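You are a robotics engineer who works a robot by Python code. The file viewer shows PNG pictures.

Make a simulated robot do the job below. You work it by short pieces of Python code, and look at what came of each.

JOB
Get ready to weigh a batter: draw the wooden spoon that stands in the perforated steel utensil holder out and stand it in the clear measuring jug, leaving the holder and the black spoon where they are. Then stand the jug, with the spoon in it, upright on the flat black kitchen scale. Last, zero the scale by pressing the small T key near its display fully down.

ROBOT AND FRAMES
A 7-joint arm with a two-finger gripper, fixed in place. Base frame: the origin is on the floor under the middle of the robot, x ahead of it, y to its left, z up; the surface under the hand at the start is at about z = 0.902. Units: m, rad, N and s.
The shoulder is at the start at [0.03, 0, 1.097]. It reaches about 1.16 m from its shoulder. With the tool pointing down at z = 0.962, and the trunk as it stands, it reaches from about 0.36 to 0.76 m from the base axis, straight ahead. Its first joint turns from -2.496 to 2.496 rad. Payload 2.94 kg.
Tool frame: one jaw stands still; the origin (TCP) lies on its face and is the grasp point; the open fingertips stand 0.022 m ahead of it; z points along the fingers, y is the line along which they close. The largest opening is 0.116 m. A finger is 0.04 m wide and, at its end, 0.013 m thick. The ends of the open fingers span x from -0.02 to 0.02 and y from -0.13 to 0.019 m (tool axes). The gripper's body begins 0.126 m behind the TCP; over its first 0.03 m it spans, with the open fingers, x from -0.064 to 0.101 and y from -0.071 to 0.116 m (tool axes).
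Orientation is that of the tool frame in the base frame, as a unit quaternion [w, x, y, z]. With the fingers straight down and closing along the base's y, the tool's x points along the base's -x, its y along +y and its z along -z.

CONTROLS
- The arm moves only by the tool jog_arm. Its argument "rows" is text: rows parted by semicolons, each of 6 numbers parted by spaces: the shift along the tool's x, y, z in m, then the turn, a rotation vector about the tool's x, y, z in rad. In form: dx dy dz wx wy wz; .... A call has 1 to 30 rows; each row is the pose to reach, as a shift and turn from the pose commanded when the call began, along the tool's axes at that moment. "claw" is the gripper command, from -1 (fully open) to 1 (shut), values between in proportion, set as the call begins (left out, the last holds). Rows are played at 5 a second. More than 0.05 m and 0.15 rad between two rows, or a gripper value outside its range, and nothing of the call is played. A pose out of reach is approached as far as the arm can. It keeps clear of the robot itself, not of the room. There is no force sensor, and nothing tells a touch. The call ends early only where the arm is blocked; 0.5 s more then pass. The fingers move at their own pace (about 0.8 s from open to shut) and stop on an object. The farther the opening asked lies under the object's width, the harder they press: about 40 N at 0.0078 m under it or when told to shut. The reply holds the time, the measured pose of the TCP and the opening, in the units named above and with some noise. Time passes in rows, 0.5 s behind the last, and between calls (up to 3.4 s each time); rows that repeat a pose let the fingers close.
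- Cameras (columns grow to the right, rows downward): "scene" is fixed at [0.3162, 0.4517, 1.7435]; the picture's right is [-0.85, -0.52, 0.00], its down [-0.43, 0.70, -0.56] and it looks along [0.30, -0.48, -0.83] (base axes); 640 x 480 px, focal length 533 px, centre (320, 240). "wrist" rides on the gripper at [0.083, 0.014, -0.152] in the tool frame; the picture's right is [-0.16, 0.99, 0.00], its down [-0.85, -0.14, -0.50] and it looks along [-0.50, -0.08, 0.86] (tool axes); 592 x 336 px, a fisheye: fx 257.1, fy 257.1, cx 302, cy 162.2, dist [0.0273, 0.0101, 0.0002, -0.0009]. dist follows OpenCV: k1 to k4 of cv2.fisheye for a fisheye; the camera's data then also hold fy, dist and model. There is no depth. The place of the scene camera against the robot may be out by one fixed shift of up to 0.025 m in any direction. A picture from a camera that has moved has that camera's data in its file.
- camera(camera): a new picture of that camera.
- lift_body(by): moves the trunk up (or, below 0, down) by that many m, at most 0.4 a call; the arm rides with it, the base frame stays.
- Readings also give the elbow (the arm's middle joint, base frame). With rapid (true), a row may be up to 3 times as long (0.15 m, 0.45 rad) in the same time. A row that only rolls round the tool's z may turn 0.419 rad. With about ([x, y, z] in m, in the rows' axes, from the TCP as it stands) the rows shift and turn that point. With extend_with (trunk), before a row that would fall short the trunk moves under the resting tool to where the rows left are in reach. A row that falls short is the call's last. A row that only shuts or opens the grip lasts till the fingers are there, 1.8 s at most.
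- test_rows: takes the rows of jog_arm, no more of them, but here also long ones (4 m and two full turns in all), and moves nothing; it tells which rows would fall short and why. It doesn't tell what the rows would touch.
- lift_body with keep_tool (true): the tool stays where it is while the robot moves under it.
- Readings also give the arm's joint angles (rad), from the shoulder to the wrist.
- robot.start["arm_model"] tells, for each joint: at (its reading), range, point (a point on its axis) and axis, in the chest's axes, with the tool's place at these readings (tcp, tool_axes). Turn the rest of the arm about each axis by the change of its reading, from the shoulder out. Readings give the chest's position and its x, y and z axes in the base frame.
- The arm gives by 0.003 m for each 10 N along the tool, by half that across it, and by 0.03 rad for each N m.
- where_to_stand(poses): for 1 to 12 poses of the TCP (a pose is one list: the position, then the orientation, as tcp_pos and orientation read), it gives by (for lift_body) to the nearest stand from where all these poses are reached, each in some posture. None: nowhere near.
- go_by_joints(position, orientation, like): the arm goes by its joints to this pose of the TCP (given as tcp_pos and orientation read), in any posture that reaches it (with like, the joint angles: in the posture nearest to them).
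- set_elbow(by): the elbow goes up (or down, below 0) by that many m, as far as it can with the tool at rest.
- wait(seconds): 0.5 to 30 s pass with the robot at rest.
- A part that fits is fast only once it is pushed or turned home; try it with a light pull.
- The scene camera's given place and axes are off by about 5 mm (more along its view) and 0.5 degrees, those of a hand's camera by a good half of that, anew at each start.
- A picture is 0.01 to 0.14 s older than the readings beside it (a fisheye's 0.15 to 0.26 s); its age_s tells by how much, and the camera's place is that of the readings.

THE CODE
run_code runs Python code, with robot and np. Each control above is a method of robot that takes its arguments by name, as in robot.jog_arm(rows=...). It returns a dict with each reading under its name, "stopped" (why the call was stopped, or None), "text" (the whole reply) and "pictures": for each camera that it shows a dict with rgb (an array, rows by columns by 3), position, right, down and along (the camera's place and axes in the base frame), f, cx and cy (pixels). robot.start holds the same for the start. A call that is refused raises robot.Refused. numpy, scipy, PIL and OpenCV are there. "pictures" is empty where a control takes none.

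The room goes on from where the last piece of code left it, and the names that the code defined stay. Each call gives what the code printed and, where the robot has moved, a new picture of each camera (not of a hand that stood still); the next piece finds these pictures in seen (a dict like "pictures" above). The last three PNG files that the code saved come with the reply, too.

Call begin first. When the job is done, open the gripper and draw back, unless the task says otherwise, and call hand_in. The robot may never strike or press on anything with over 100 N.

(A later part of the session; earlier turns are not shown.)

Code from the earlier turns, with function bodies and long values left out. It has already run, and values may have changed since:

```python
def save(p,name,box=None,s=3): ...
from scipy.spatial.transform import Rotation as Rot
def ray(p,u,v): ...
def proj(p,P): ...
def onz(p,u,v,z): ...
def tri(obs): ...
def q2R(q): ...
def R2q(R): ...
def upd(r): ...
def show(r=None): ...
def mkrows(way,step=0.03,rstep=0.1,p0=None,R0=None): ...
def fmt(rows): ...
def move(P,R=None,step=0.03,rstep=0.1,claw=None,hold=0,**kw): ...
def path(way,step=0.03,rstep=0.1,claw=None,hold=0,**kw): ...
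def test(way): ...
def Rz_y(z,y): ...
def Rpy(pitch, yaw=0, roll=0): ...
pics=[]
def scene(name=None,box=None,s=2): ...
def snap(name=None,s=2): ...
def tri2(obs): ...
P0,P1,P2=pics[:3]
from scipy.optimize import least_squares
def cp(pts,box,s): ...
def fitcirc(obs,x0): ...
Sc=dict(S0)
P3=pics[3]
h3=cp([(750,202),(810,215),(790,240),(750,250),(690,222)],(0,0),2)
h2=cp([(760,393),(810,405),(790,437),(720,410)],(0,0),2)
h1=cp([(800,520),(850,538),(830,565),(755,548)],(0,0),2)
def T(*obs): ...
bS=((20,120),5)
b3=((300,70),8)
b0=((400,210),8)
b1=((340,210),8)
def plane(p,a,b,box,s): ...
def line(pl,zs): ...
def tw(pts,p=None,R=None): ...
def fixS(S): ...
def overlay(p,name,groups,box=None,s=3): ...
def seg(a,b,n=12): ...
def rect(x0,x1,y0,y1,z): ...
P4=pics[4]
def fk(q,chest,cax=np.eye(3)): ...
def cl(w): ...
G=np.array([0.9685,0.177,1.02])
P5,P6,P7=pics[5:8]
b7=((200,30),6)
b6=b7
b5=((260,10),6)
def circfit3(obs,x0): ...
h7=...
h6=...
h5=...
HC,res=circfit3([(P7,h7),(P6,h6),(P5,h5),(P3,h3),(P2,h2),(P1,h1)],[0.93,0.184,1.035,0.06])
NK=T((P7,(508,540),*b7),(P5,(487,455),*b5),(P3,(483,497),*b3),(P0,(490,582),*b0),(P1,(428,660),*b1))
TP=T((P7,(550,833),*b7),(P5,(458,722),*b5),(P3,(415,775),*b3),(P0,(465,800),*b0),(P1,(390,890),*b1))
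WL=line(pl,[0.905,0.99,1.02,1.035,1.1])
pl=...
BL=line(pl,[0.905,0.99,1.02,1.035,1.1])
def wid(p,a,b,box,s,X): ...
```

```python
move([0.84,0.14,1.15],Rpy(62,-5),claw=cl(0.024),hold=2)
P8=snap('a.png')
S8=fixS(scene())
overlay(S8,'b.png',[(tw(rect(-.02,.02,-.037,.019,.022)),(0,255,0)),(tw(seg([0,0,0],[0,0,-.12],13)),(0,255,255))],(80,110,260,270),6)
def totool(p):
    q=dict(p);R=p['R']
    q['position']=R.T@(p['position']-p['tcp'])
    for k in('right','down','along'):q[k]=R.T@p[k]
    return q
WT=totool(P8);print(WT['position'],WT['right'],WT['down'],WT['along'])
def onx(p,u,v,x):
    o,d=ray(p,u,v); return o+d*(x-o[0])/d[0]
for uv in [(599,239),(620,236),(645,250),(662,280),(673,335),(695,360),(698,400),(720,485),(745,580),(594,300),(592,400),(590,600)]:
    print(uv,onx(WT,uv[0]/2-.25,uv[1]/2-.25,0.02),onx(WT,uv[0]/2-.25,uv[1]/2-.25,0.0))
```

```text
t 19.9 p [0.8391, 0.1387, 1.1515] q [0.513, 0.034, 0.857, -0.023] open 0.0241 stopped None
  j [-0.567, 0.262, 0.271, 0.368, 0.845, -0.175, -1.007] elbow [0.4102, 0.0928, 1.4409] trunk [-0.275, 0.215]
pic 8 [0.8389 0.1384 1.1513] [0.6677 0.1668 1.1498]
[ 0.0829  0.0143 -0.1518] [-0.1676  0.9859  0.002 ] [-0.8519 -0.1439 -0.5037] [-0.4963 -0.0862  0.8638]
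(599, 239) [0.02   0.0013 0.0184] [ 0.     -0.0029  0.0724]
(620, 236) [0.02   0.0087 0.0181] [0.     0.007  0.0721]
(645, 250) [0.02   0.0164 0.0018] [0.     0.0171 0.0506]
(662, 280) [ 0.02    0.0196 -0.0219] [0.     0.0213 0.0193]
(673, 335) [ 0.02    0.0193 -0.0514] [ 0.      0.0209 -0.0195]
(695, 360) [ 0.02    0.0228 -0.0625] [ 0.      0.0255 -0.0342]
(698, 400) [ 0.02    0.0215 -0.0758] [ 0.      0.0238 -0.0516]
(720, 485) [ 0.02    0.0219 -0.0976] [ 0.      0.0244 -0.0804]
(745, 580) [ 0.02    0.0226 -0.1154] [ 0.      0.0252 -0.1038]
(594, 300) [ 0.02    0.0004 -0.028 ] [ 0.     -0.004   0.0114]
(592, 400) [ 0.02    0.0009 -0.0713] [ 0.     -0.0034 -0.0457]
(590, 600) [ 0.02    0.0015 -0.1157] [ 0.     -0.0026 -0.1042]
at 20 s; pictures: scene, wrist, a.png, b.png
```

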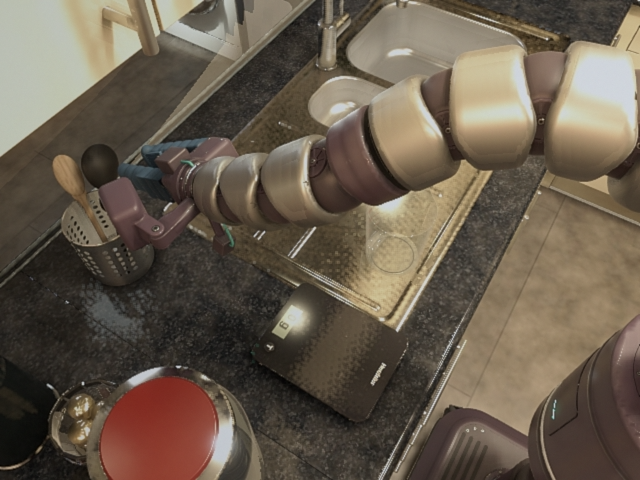

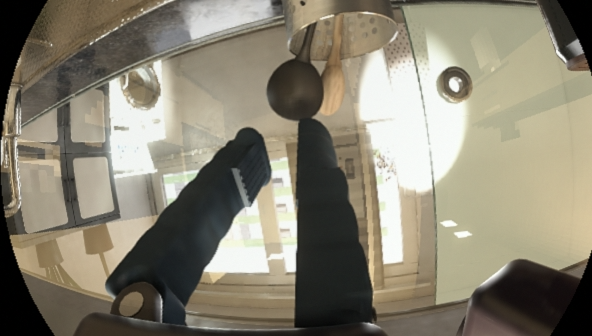

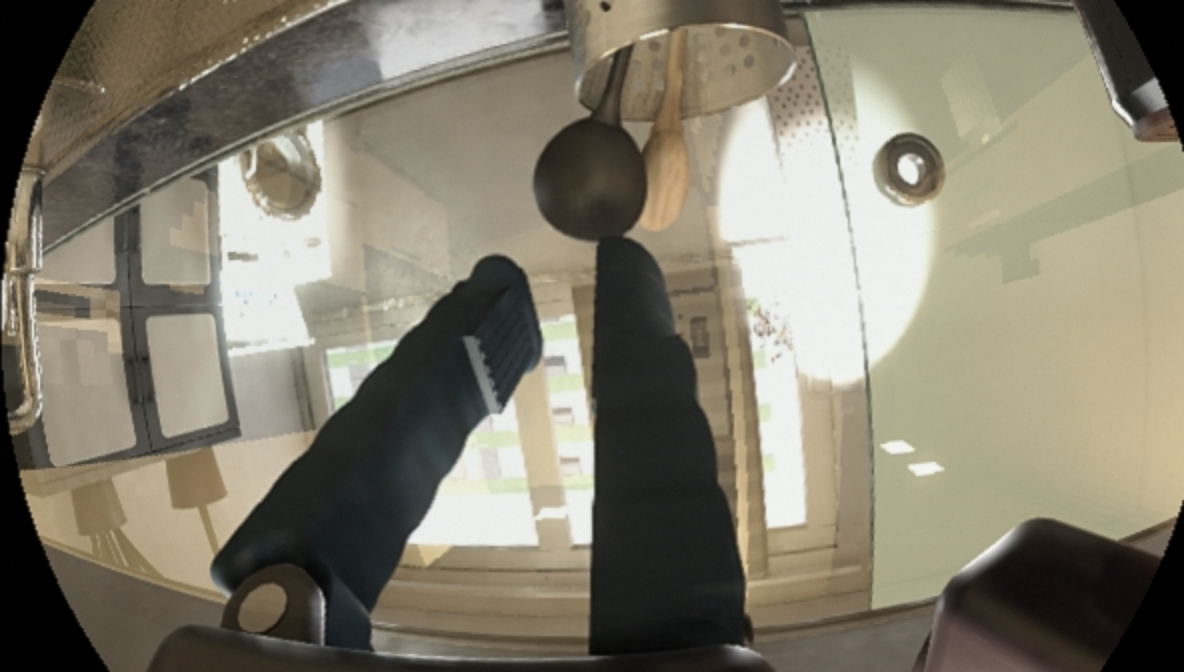

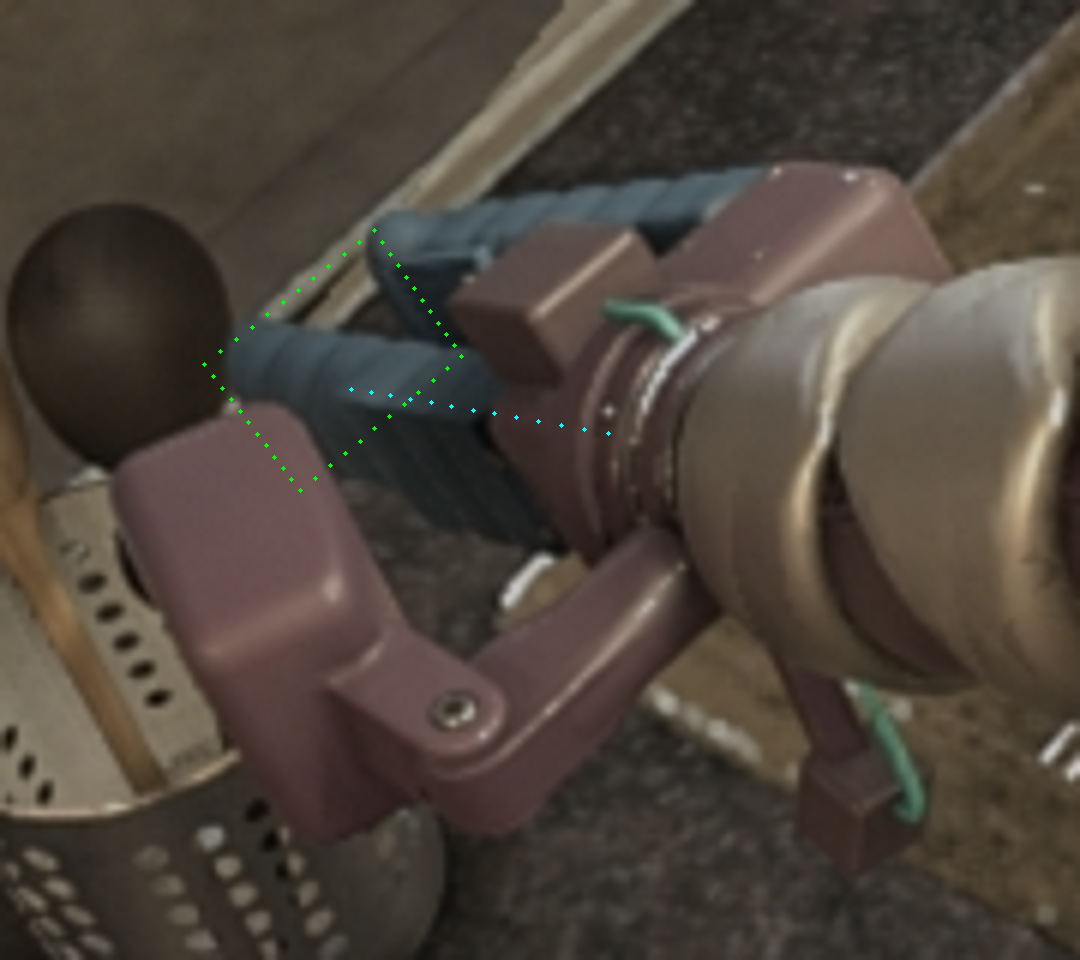

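```python
for uv in [(495,255),(520,268),(475,265),(452,292),(415,327),(365,385),(318,432),(265,500),(215,565),(263,607),(467,336),(478,336),(503,410),(490,412),(542,345),(530,285)]:
    print(uv,onx(WT,uv[0]/2-.25,uv[1]/2-.25,0.02),onx(WT,uv[0]/2-.25,uv[1]/2-.25,-0.02))
```

```text
(495, 255) [ 0.02   -0.0374  0.0201] [-0.02   -0.0702  0.1293]
(520, 268) [ 0.02   -0.0252  0.0035] [-0.02   -0.0503  0.1021]
(475, 265) [ 0.02   -0.0436  0.0136] [-0.02   -0.0804  0.1187]
(452, 292) [ 0.02   -0.0468 -0.0068] [-0.02   -0.0856  0.0854]
(415, 327) [ 0.02   -0.0531 -0.0273] [-0.02   -0.0959  0.0517]
(365, 385) [ 0.02   -0.0582 -0.0549] [-0.02   -0.1043  0.0067]
(318, 432) [ 0.02   -0.0642 -0.0724] [-0.02   -0.114  -0.0219]
(265, 500) [ 0.02   -0.0678 -0.0939] [-0.02   -0.12   -0.0571]
(215, 565) [ 0.02   -0.0714 -0.1113] [-0.02   -0.1259 -0.0855]
(263, 607) [ 0.02   -0.0539 -0.1187] [-0.02   -0.0973 -0.0977]
(467, 336) [ 0.02   -0.0339 -0.0375] [-0.02   -0.0645  0.0352]
(478, 336) [ 0.02   -0.0305 -0.0384] [-0.02   -0.059   0.0337]
(503, 410) [ 0.02   -0.0178 -0.071 ] [-0.02   -0.0382 -0.0196]
(490, 412) [ 0.02   -0.0206 -0.0712] [-0.02   -0.0428 -0.0199]
(542, 345) [ 0.02   -0.012  -0.0475] [-0.02   -0.0286  0.0188]
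(530, 285) [ 0.02   -0.0197 -0.0115] [-0.02   -0.0414  0.0777]
at 20 s; pictures: none, as the robot has not moved
```

```python
sil=[(P7,cp([(168,690),(195,590),(250,543),(330,570),(390,650),(423,770),(400,850),(335,882),(250,855),(190,780)],*b7)),
(P6,cp([(290,680),(320,580),(380,528),(470,550),(535,640),(568,760),(545,845),(470,884),(380,850),(312,770)],*b6)),
(P5,cp([(125,600),(160,500),(250,433),(350,455),(405,520),(425,610),(405,700),(160,690),(215,737)],*b5)),
(P0,cp([(275,690),(300,610),(380,556),(450,575),(492,660),(480,740),(400,797),(320,778)],*b0)),
(P8,cp([(534,182),(550,140),(590,118),(628,134),(647,180),(632,225),(595,239),(555,223)],(0,0),2)),
(P4,cp([(646,55),(665,15),(700,2),(738,35),(728,75),(695,93),(660,83)],(0,0),2)),
(Sc,cp([(306,215),(335,150),(400,119),(465,160),(494,245),(475,315),(420,348),(345,310)],*bS))]
def ell(x):
    R=Rot.from_rotvec(x[3:6]).as_matrix(); return x[:3],R,np.abs(x[6:9])
def fe(x):
    c,R,s=ell(x);res=[]
    for p,pts in sil:
        for u,v in pts:
            o,d=ray(p,u,v);o2=(R.T@(o-c))/s;d2=(R.T@d)/s;d2/=np.linalg.norm(d2);q=o2-d2*(o2@d2)
            res.append((np.linalg.norm(q)-1)*np.linalg.norm(q/np.linalg.norm(q)*s))
    return np.array(res)
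x0=np.r_[0.975,0.117,1.069,Rot.from_matrix(Rz_y([.49,-.46,.74],[0,1,0])).as_rotvec(),0.012,0.034,0.04]
r=least_squares(fe,x0);BE=ell(r.x);print(BE,np.abs(r.fun).max())
FOOT=np.array([0.890,0.215,0.905]);NECK=NK[0];TIP=TP[0]
AX=np.array([0.9802,0.172,1.035])-np.array([0.9498,0.1869,0.99]);AX/=np.linalg.norm(AX);print(AX)
def segd(P,a,b):
    ab=b-a;t=np.clip((P-a)@ab/(ab@ab),0,1);return np.linalg.norm(P-a-t[:,None]*ab,axis=1)
from scipy.spatial import cKDTree
u=np.random.randn(8000,3);u/=np.linalg.norm(u,axis=1)[:,None]
BK=cKDTree(BE[0]+(u*BE[2])@BE[1].T)
def d_black(P):
    d1=segd(P,np.array([0.873,0.213,0.908]),np.array([0.9563,0.1335,1.04]))-0.005
    d2=segd(P,np.array([0.952,0.138,1.033]),np.array([0.9563,0.1335,1.04]))-0.008
    d3=BK.query(P)[0];ins=np.linalg.norm(((P-BE[0])@BE[1])/BE[2],axis=1)<1
    return np.minimum(np.minimum(d1,d2),np.where(ins,-d3,d3))
def d_hold(P):
    r=np.hypot(P[:,0]-HC[0],P[:,1]-HC[1]);dz=np.maximum(P[:,2]-HC[2],0)
    d=np.hypot(r-HC[3],dz)-0.001
    return np.where((dz==0)&(r>HC[3])&(r<HC[3]+0.012),-d,d)
def fingers(w):
    fx=np.array([(0.0,0.022),(0.008,0.022),(0.013,0.016),(0.0165,0.004),(0.0195,-0.022),(0.02,-0.05),(0.024,-0.063),(0.024,-0.126),(0,-0.126),(0,0.022)])
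    mv=np.array([(-0.027,0.02),(-0.0374,0.022),(-0.0436,0.0136),(-0.047,-0.007),(-0.053,-0.027),(-0.058,-0.055),(-0.064,-0.072),(-0.071,-0.111),(-0.04,-0.12),(-0.033,-0.02),(-0.026,-0.02),(-0.024,0.01),(-0.027,0.02)])
    piv=np.array([-0.054,-0.119]);a=(w-0.024)/0.13
    mv=piv+(mv-piv)@np.array([[np.cos(a),np.sin(a)],[-np.sin(a),np.cos(a)]])
    out=[]
    for poly in(fx,mv):
        pts=np.vstack([np.linspace(poly[i],poly[i+1],max(2,int(np.linalg.norm(poly[i+1]-poly[i])/0.003))) for i in range(len(poly)-1)])
        out.append(np.vstack([np.c_[x*(1+np.clip(-pts[:,1]-0.03,0,1)*2.5),pts] for x in np.linspace(-.02,.02,9)]))
    return out
print(fingers(0.018)[1][:,1].max(),fingers(0.116)[1][:,1].min())
def gpose(s,phi,psi,d,flip,w):
    C=np.array([0.9701,0.177,1.02])+AX*s
    l=np.cross([0,0,1],AX);l/=np.linalg.norm(l);z=np.cross(l,AX)
    R=Rz_y(z,l)
    R=Rot.from_rotvec(AX*np.radians(phi)).as_matrix()@R@Rot.from_euler('y',-psi,degrees=True).as_matrix()
    if flip:R=R@np.diag([-1.,-1,1])
    return C-R@np.array([0,-w/2,d]),R
def clear(P,R,w):
    F=np.vstack(fingers(w))@R.T+P
    return d_black(F).min(),d_hold(F).min()
P,R=gpose(0,0,0,0.01,0,0.018);print(P,R)
res=[]
for flip in(0,1):
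  for s in(-0.03,-0.02,-0.01,0,0.01):
    for phi in(-10,0,10,20,30):
      for psi in(-20,-10,0,10,20):
        P,R=gpose(s,phi,psi,0.011,flip,0.018);c=clear(P,R,0.018);z=R[:,2]
        res.append((flip,s,phi,psi,c[0],c[1],np.degrees(np.arccos(-z[2])),np.degrees(np.arctan2(z[1],z[0]))))
res=np.array(res)
for flip in(0,1):
  for phi in(-10,0,10,20,30):
    rr=res[(res[:,0]==flip)&(res[:,2]==phi)&(res[:,6]>45)];o=np.argsort(-np.minimum(rr[:,4],rr[:,5]))[:3];print(rr[o])
```

```text
(array([0.9715, 0.118 , 1.0721]), array([[ 0.9041,  0.012 ,  0.4271],
       [ 0.1615,  0.9159, -0.3676],
       [-0.3956,  0.4013,  0.8261]]), array([0.0118, 0.0351, 0.0383])) 0.004218631208023834
[ 0.5398 -0.2646  0.7991]
-0.018080214403615937 -0.13304781407254326
[0.9669 0.1886 1.026 ] [[-0.5398  0.4401  0.7175]
 [ 0.2646  0.8979 -0.3517]
 [-0.7991  0.     -0.6012]]
[[  0.      -0.01   -10.       0.       0.0016  -0.0028  53.6966 -38.5542]
 [  0.       0.01   -10.      10.       0.0027  -0.0044  63.6212 -37.1154]
 [  0.       0.     -10.       0.       0.0034  -0.0046  53.6966 -38.5542]]
[[  0.      -0.01     0.       0.      -0.001   -0.0001  53.0445 -26.1109]
 [  0.       0.       0.      10.      -0.0001  -0.0018  63.0445 -26.1109]
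 [  0.       0.01     0.      10.       0.0005  -0.0031  63.0445 -26.1109]]
[[  0.       0.01    10.      10.      -0.0018   0.0003  63.6212 -15.1065]
 [  0.       0.      10.       0.      -0.002   -0.002   53.6966 -13.6677]
 [  0.      -0.01    10.       0.      -0.0039   0.0006  53.6966 -13.6677]]
[[  0.       0.      20.       0.      -0.004   -0.0023  55.602   -1.6229]
 [  0.       0.      20.     -10.      -0.0042  -0.0034  45.9634   1.828 ]
 [  0.      -0.01    20.     -10.      -0.0048   0.0005  45.9634   1.828 ]]
[[  0.       0.      30.     -10.      -0.0064  -0.0052  49.345   14.3595]
 [  0.       0.01    30.      10.      -0.0077  -0.0089  68.0389   5.9573]
 [  0.      -0.01    30.     -10.      -0.0052  -0.0093  49.345   14.3595]]
[[  1.       0.     -10.       0.       0.0081  -0.0067  53.6966 -38.5542]
 [  1.       0.01   -10.      10.       0.0068  -0.0068  63.6212 -37.1154]
 [  1.       0.01   -10.       0.       0.0053  -0.0094  53.6966 -38.5542]]
[[  1.      -0.01     0.       0.       0.004   -0.0041  53.0445 -26.1109]
 [  1.       0.01     0.      10.       0.0046  -0.0047  63.0445 -26.1109]
 [  1.       0.01     0.       0.       0.0027  -0.0051  53.0445 -26.1109]]
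[[  1.       0.      10.      10.       0.0025   0.0003  63.6212 -15.1065]
 [  1.      -0.01    10.       0.       0.0014  -0.0002  53.6966 -13.6677]
 [  1.       0.01    10.      10.       0.0022  -0.001   63.6212 -15.1065]]
[[  1.      -0.01    20.     -10.      -0.0013   0.0003  45.9634   1.828 ]
 [  1.       0.      20.       0.      -0.0003  -0.0013  55.602   -1.6229]
 [  1.      -0.01    20.       0.      -0.0021  -0.0003  55.602   -1.6229]]
[[  1.       0.      30.     -10.      -0.0032  -0.0038  49.345   14.3595]
 [  1.      -0.01    30.     -10.      -0.0041   0.0002  49.345   14.3595]
 [  1.       0.      30.       0.      -0.0046  -0.0028  58.6242   9.7371]]
at 20 s; pictures: none, as the robot has not moved
```

```python
import time
t0=time.time()
for pitch in (50,55,60,65,70):
    out=[]
    for yaw in (-24,-21,-18,-15,-12,-9,-6,-3):
        R=Rpy(pitch,yaw,180);P=np.array([0.965,0.172,1.03])
        r=robot.where_to_stand(poses=[list(P)+R2q(R)])
        out.append((yaw,r['by']))
    print(pitch,out)
print(time.time()-t0)
```

```text
50 [(-24, None), (-21, None), (-18, None), (-15, None), (-12, None), (-9, None), (-6, 0.0), (-3, 0.0)]
55 [(-24, None), (-21, None), (-18, None), (-15, 0.0), (-12, 0.0), (-9, 0.0), (-6, 0.0), (-3, 0.0)]
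60 [(-24, None), (-21, None), (-18, 0.0), (-15, 0.0), (-12, 0.0), (-9, 0.0), (-6, 0.0), (-3, 0.0)]
65 [(-24, None), (-21, 0.0), (-18, 0.0), (-15, 0.0), (-12, 0.0), (-9, 0.0), (-6, 0.0), (-3, 0.0)]
70 [(-24, -0.1), (-21, 0.0), (-18, 0.0), (-15, 0.0), (-12, 0.0), (-9, 0.0), (-6, 0.0), (-3, 0.0)]
4.962580919265747
at 20 s; pictures: scene, wrist
```

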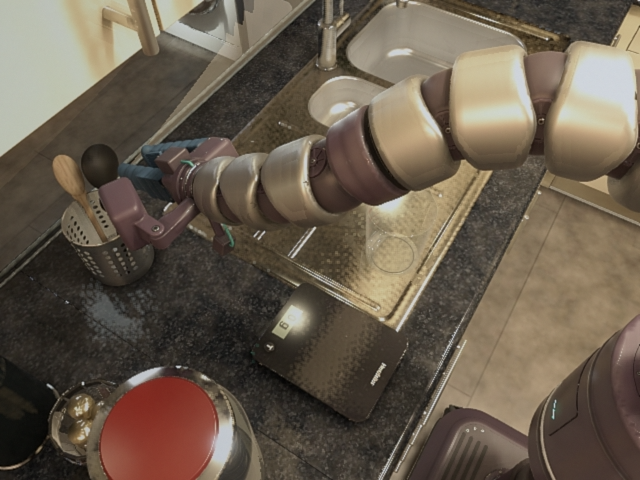

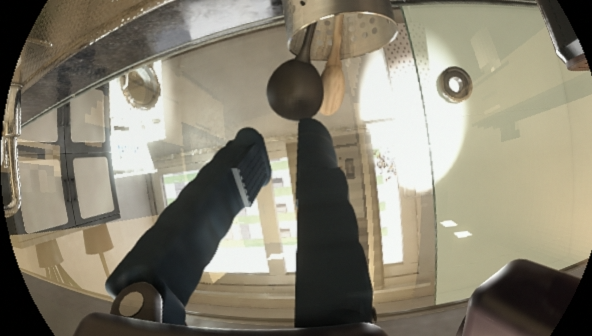

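```python
from scipy.optimize import differential_evolution, minimize
C0=np.array([0.9701,0.177,1.02])
sN=(NECK-C0)@AX;print('neck s',sN)
ss=np.linspace(-0.13,0.095,226)
def wr(s): return np.interp(s,[-0.14,-0.01,0.003,0.012,sN,sN+0.02,sN+0.04,sN+0.06,0.1],[0.0052,0.0053,0.006,0.0075,0.0124,0.017,0.018,0.013,0.002])
LAT=np.cross([0,0,1],AX);LAT/=np.linalg.norm(LAT);NRM=np.cross(AX,LAT)
def d_wood(P):
    Q=P-C0;s=Q@AX;l=Q@LAT;n=Q@NRM
    return np.hypot(np.maximum(np.abs(l)-(wr(s)-0.005),0),n)-0.005
FG={w:np.vstack(fingers(w)) for w in(0.02,0.024,0.028)}
FG={w:F[F[:,2]>-0.1] for w,F in FG.items()}
def gp2(x,d=0.009):
    s,pitch,yaw,roll,off=x
    R=Rpy(pitch,yaw,180+roll);return C0+AX*s-R@np.array([0,-off,d]),R
def ev(x,w,d=0.009):
    P,R=gp2(x,d);F=FG[w]@R.T+P
    return d_black(F).min(),d_hold(F).min(),d_wood(F).min(),np.degrees(np.arcsin(R[:,1]@AX))
for w in(0.02,0.024):
  for d in(0.007,0.011):
    def cost(x):
        b,h,wd,mis=ev(x,w,d)
        return -min(b,h,wd+0.002)*1000+0.3*max(abs(mis)-5,0)+max(0,(-13-(x[1]-55)*0.6)-x[2])
    r=differential_evolution(cost,[(-0.02,0.015),(50,70),(-22,0),(-25,25),(0.006,0.016)],maxiter=25,popsize=8,seed=1,polish=False)
    print(w,d,r.x,np.array(ev(r.x,w,d)))
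```

```text
neck s 0.02834960014371269
0.02 0.007 [-0.0172 52.088  -3.3061 17.0416  0.0064] [ 0.0005  0.0002  0.0001 -3.5417]
0.02 0.011 [-0.0175 50.3794 -6.5065 15.03    0.007 ] [ 0.0015  0.0013  0.0006 -3.3519]
0.024 0.007 [-0.0197 50.8844 -6.0564 16.0213  0.0082] [-0.0006 -0.0006  0.0016 -4.0887]
0.024 0.011 [-0.0169 52.499  -5.5991 15.0189  0.007 ] [ 0.0007  0.0002  0.0008 -2.8459]
at 20 s; pictures: none, as the robot has not moved
```

```python
JC=np.array([0.5025,-0.0923]);JZ0=0.899;JZ1=1.047
def d_jug(P,c=JC,z0=JZ0,z1=JZ1):
    r=np.hypot(P[:,0]-c[0],P[:,1]-c[1]);t=np.clip((P[:,2]-z0)/(z1-z0),0,1);rw=0.047+t*0.0112
    dz=np.maximum(P[:,2]-z1,0);d=np.hypot(r-rw,dz)-0.001
    return np.where((dz==0)&(r>rw),-d,d)
def place_opt(P,R,off,w=0.02):
    # spoon in tool frame
    sp=(C0+np.outer(np.linspace(-0.143,0.095,60),AX)-P)@R; a=R.T@AX
    F=FG[w]
    def pose(x):
        lean,spin,fx,fy,fz=x
        A=np.array([np.sin(np.radians(lean)),0,np.cos(np.radians(lean))])
        Rs=Rz_y(A,[0,1,0])@Rot.from_euler('z',spin,degrees=True).as_matrix()
        Rw=Rs@Rz_y(a,[0,-1,0]).T
        foot=np.array([JC[0]+fx,JC[1]+fy,JZ0+0.005+fz])
        return foot-Rw@sp[0],Rw
    def cost(x):
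        p,Rw=pose(x);c=d_jug(F@Rw.T+p).min();c2=d_jug(sp@Rw.T+p).min()-0.005
        return x[4]*1000+5000*max(0,0.003-c)+5000*max(0,-c2)
    r=differential_evolution(cost,[(15,45),(-30,30),(-0.05,0),(-0.02,0.02),(0,0.06)],maxiter=40,popsize=8,seed=1,polish=False)
    return r.x,r.fun
for s in(-0.017,-0.008,0.0,0.008):
    def cost(y):
        x=np.r_[s,y];b,h,wd,mis=ev(x,0.02,0.011)
        return -min(b,h,wd+0.002)*1000+0.3*max(abs(mis)-5,0)+max(0,(-13-(x[1]-55)*0.9)-x[2])
    r=differential_evolution(cost,[(50,60),(-22,0),(-5,25),(0.006,0.014)],maxiter=25,popsize=8,seed=1,polish=False)
    x=np.r_[s,r.x];print(x,np.array(ev(x,0.02,0.011)));P,R=gp2(x,0.011);print('   place',place_opt(P,R,x[4]))
```

```text
[-0.017  50.2395 -8.0052 15.7699  0.0082] [ 0.0014  0.0014  0.0012 -4.9607]
   place (array([29.3951, -2.0017, -0.0328, -0.0054,  0.0162]), np.float64(16.209179577795886))
[-0.008  55.3916 -0.451  20.0527  0.0067] [ 0.0014  0.0009 -0.0001 -4.9621]
   place (array([28.9335, -3.0312, -0.0352, -0.0073,  0.013 ]), np.float64(13.004630176572055))
[  0.      59.9871 -12.4205  11.7776   0.0118] [ 0.0003  0.0003 -0.0017 -3.5305]
   place (array([29.5483, -1.3193, -0.0347, -0.0013,  0.013 ]), np.float64(13.033695764052702))
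[  0.008   59.8134 -13.742   11.3849   0.0103] [ 0.0023 -0.0008 -0.0027 -3.9216]
   place (array([26.5856, -2.5505, -0.0304, -0.0028,  0.0058]), np.float64(5.953761981592532))
at 20 s; pictures: none, as the robot has not moved
```

```python
A=np.array([0.76,0.10,1.16])
way=[(A,Rpy(55,-10)),(A,Rpy(55,-10,90)),(A,Rpy(55,-10,179))]
test(way)
way=[(A,Rpy(55,-10)),(A,Rpy(55,-10,-90)),(A,Rpy(55,-10,-179))]
test(way)
def bright(p,name,box,s,g=0.5):
    q=dict(p);q['rgb']=(255*(p['rgb']/255.)**g).astype(np.uint8);save(q,name,box,s)
bright(P8,'a.png',(200,100,360,240),7)
bright(P0,'b.png',(100,130,200,250),8)
```

```text
every row is in reach
would fall short: row 3 (row 3: joint 7 at its end (1 is at the shoulder); short by 0.001 m and 0.803 rad; another posture of the arm reaches the last pose; with extend_with the robot looks for a place from which the rows are in reach)
at 20 s; pictures: scene, wrist, a.png, b.png
```

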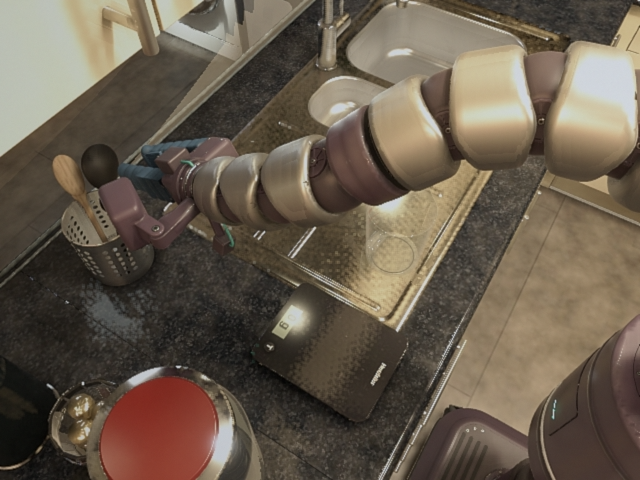

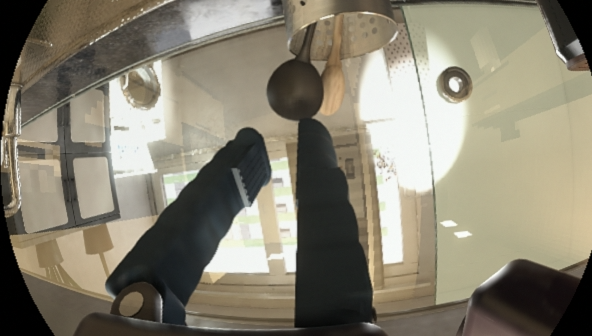

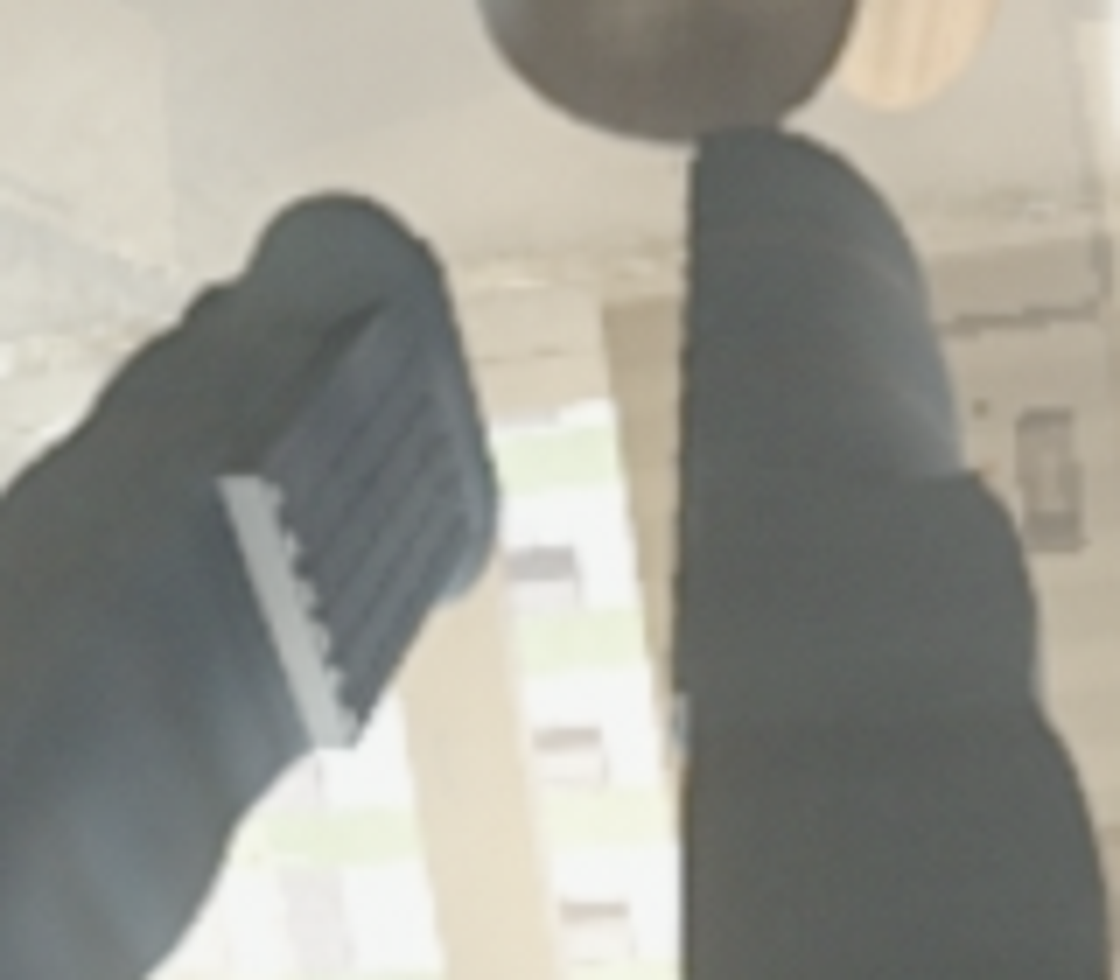

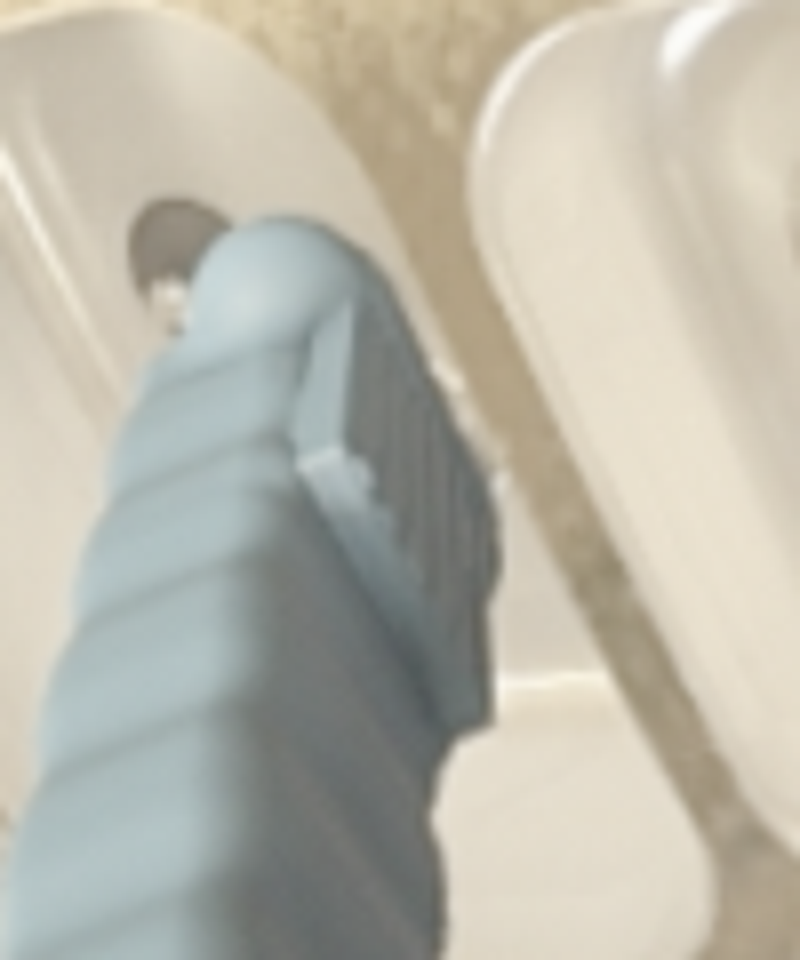

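```python
move(A,Rpy(55,-10))
path([(A,Rpy(55,-10,90)),(A,Rpy(55,-10,179))],rstep=0.2,claw=cl(0.010))
P9=snap('a.png')
bright(P9,'b.png',(220,100,380,240),7,0.7)
S9=fixS(scene())
overlay(S9,'c.png',[(tw(rect(-.02,.02,-.027,.019,.022)),(0,255,0)),(tw(seg([0,0,0],[0,0,-.12],13)),(0,255,255))],(130,100,310,260),6)
```

```text
t 22.1 p [0.7599, 0.1009, 1.1623] q [0.461, 0.078, 0.883, -0.042] open 0.0241 stopped None
  j [-0.501, 0.19, 0.244, 0.44, 1.075, -0.209, -1.126] elbow [0.3672, 0.0635, 1.4877] trunk [-0.275, 0.215]
t 25.8 p [0.7585, 0.0981, 1.1588] q [0.041, 0.883, -0.069, 0.462] open 0.0099 stopped None
  j [-0.714, 0.157, 0.513, 0.414, 0.88, -0.272, 1.733] elbow [0.3626, 0.0184, 1.4538] trunk [-0.275, 0.215]
pic 9 [0.7586 0.0982 1.1585] [0.6821 0.1001 1.3155]
at 26 s; pictures: scene, wrist, a.png, b.png, c.png
```

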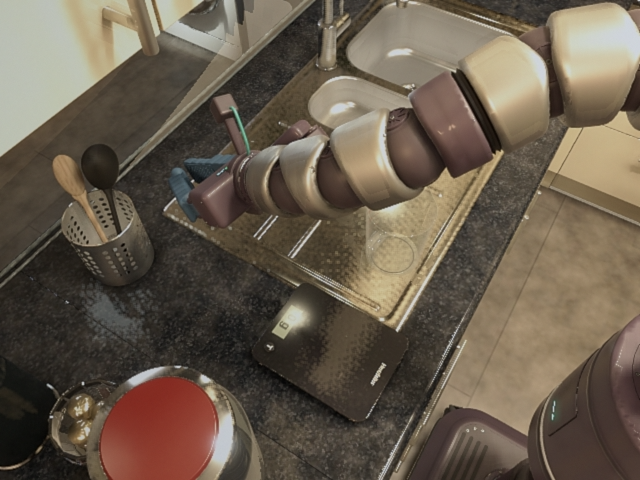

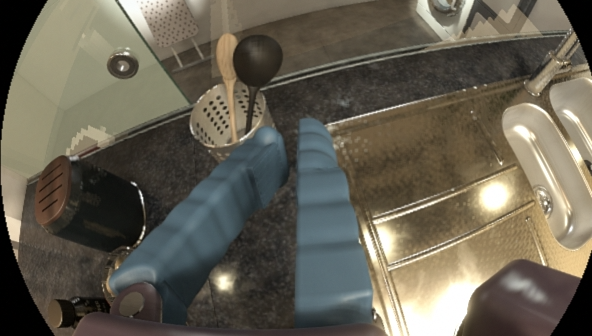

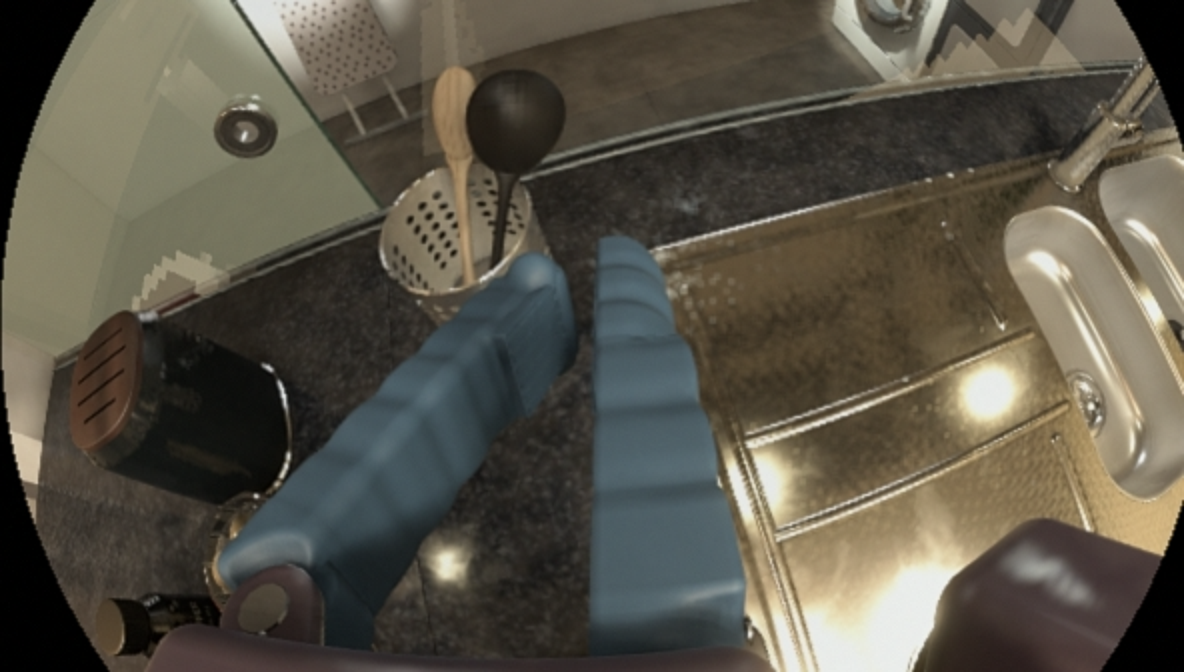

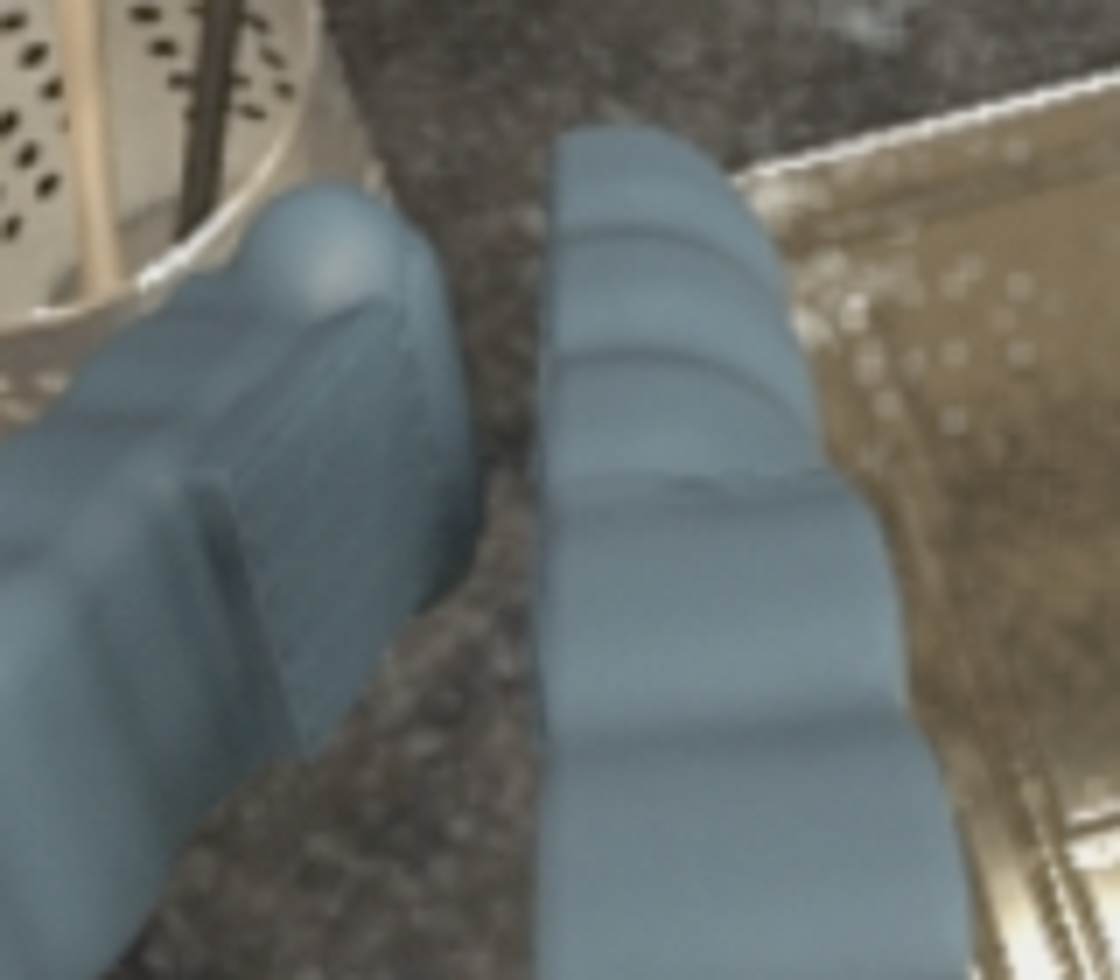

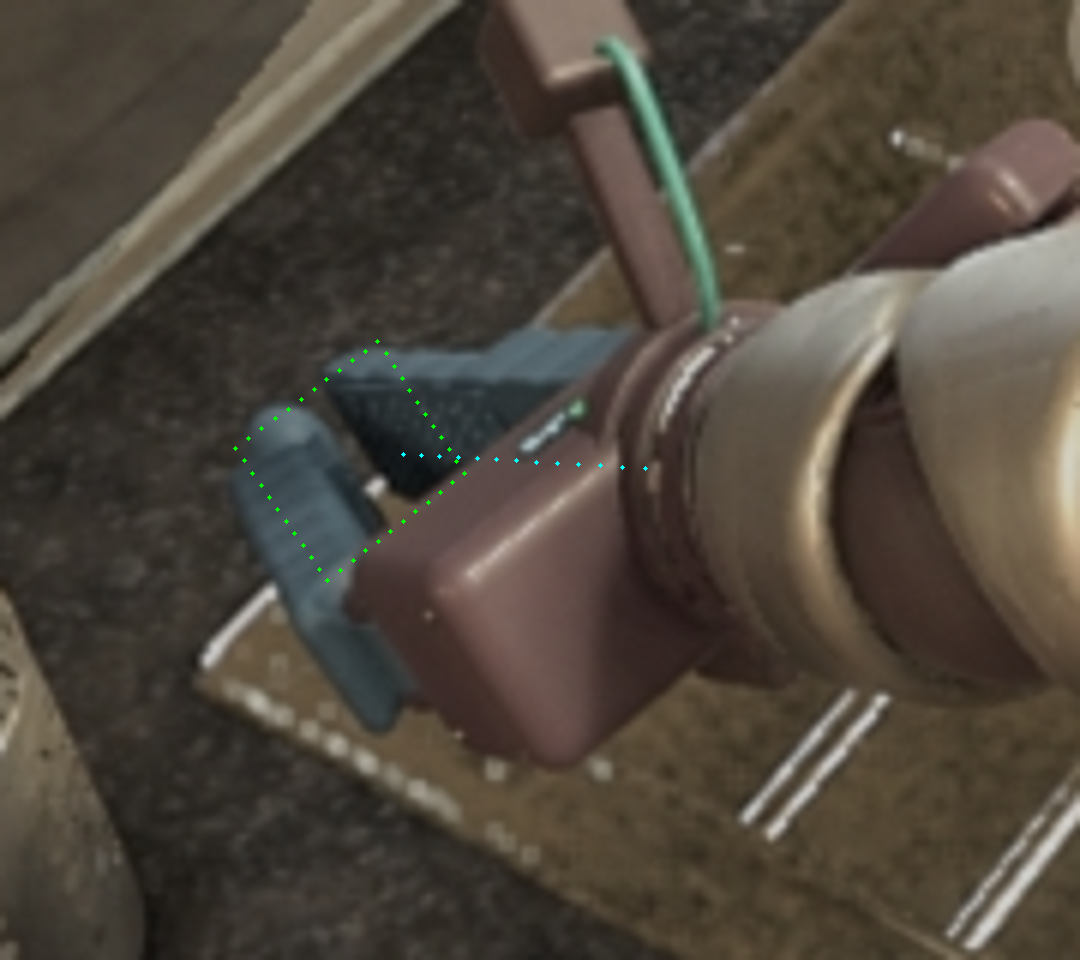

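```python
for uv,x in [((410,225),0.017),((482,510),-0.017),((415,618),-0.017),((225,475),0.017),((305,762),-0.017),((330,185),0.012)]:
    u,v=cp([uv],(220,100),7)[0];print(uv,onx(WT,u,v,x))
xg=np.array([-0.017,52,-5,16,0.008]);DG=0.006
PG,RG=gp2(xg,DG);print(PG,RG,ev(xg,0.02,DG))
test([(PG-RG[:,2]*0.09,RG),(PG,RG)])
move(PG-RG[:,2]*0.09,RG,claw=cl(0.022))
P10=snap()
th=np.linspace(0,2*np.pi,60)
def circ(c,z,r): return np.stack([c[0]+r*np.cos(th),c[1]+r*np.sin(th),z+0*th],1)
def model():
    return [(circ(HC,HC[2],HC[3]),(255,0,0)),(C0+np.outer(np.linspace(-0.14,0.1,25),AX),(0,255,0)),(seg([0.9254,0.1635,0.99],[0.9563,0.1329,1.04],8),(0,255,255)),(np.array([NECK,TIP,BE[0]]),(255,0,255))]
overlay(P10,'a.png',model(),(200,20,400,200),6)
```

```text
(410, 225) [ 0.017  -0.0138  0.009 ]
(482, 510) [-0.017  -0.0133  0.01  ]
(415, 618) [-0.017  -0.0192 -0.0083]
(225, 475) [ 0.017  -0.0247 -0.0347]
(305, 762) [-0.017  -0.0279 -0.0287]
(330, 185) [ 0.012  -0.0266  0.0369]
[0.9542 0.1744 1.0084] [[ 0.5655 -0.2528  0.785 ]
 [-0.3262 -0.9428 -0.0687]
 [ 0.7575 -0.2172 -0.6157]] (np.float64(-0.0006172281408335541), np.float64(-0.0001334611137726446), np.float64(0.001514421638904989), np.float64(-3.474109943730986))
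every row is in reach
t 28.0 p [0.8843, 0.1827, 1.0652] q [-0.039, 0.884, -0.167, 0.435] open 0.022 stopped None
  j [-0.628, 0.379, 0.229, 0.223, 1.943, -0.127, 1.489] elbow [0.4534, 0.1537, 1.3682] trunk [-0.275, 0.215]
pic 10 [0.8846 0.183  1.065 ] [0.8081 0.1524 1.2197]
at 29 s; pictures: scene, wrist, a.png
```

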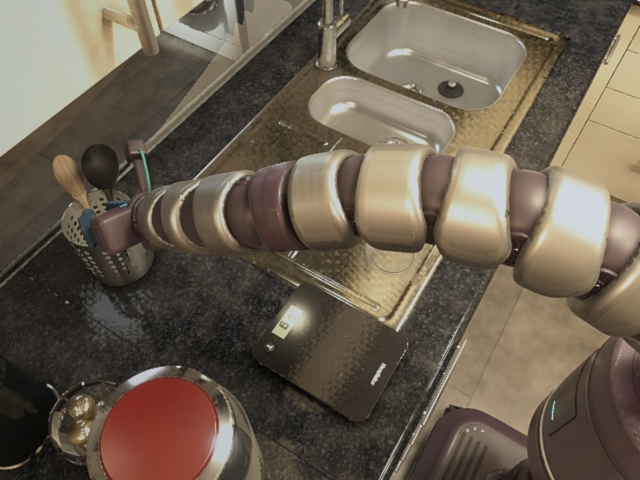

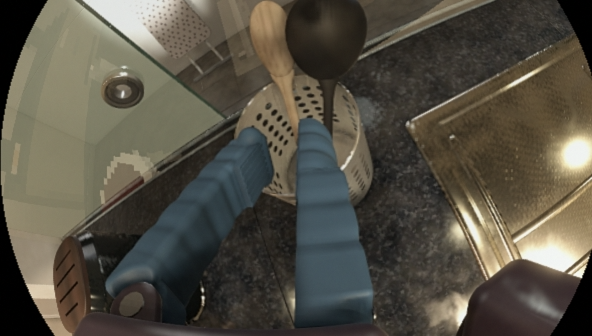

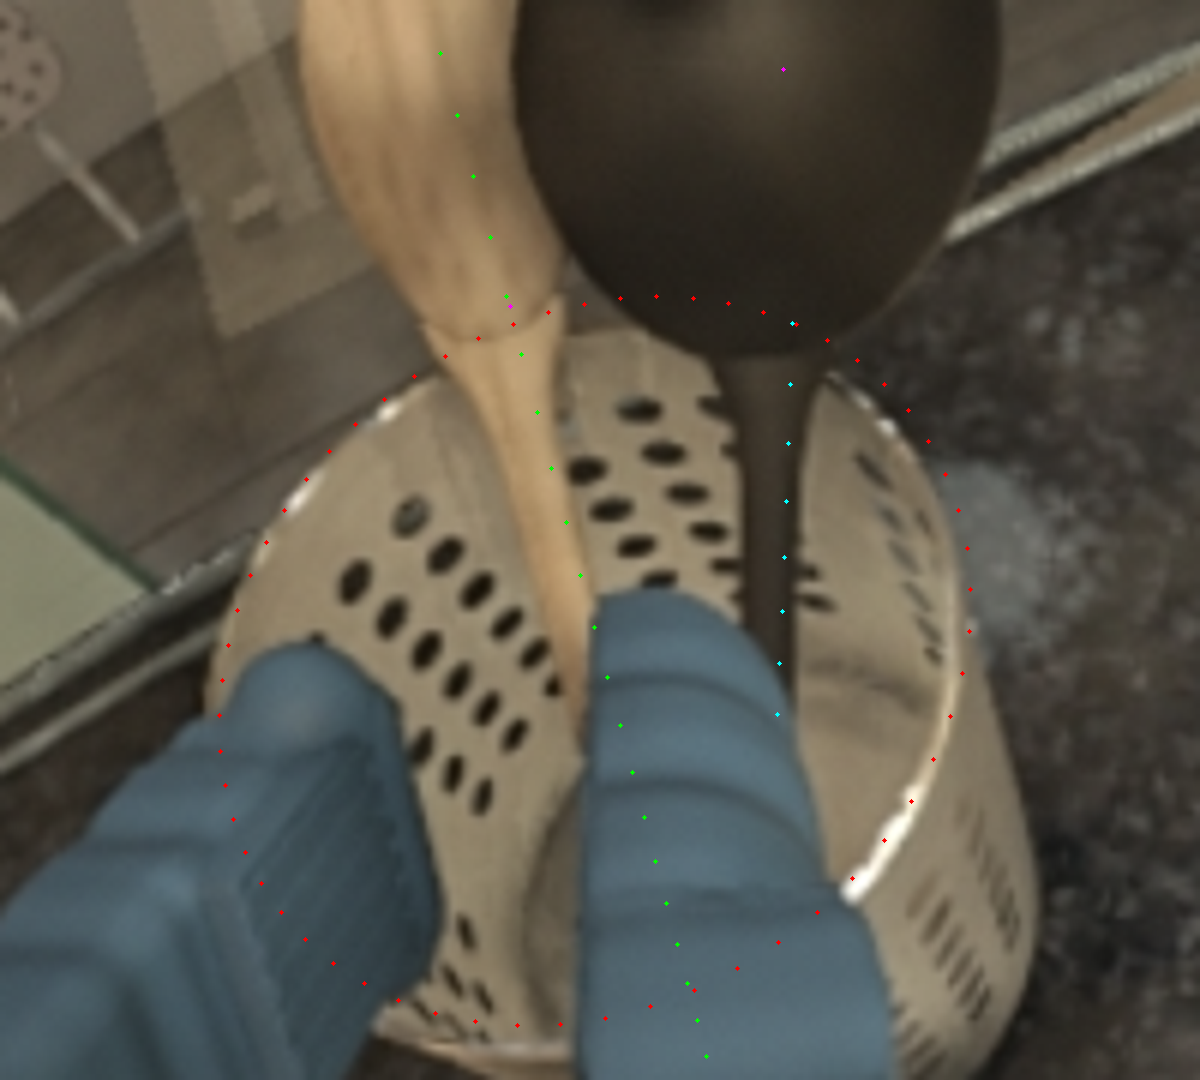

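```python
save(P9,'a.png',(170,20,310,170),7)
save(P9,'b.png',(300,60,592,300),4)
save(P3,'c.png',(60,0,310,130),4)
```

```text
at 29 s; pictures: a.png, b.png, c.png
```

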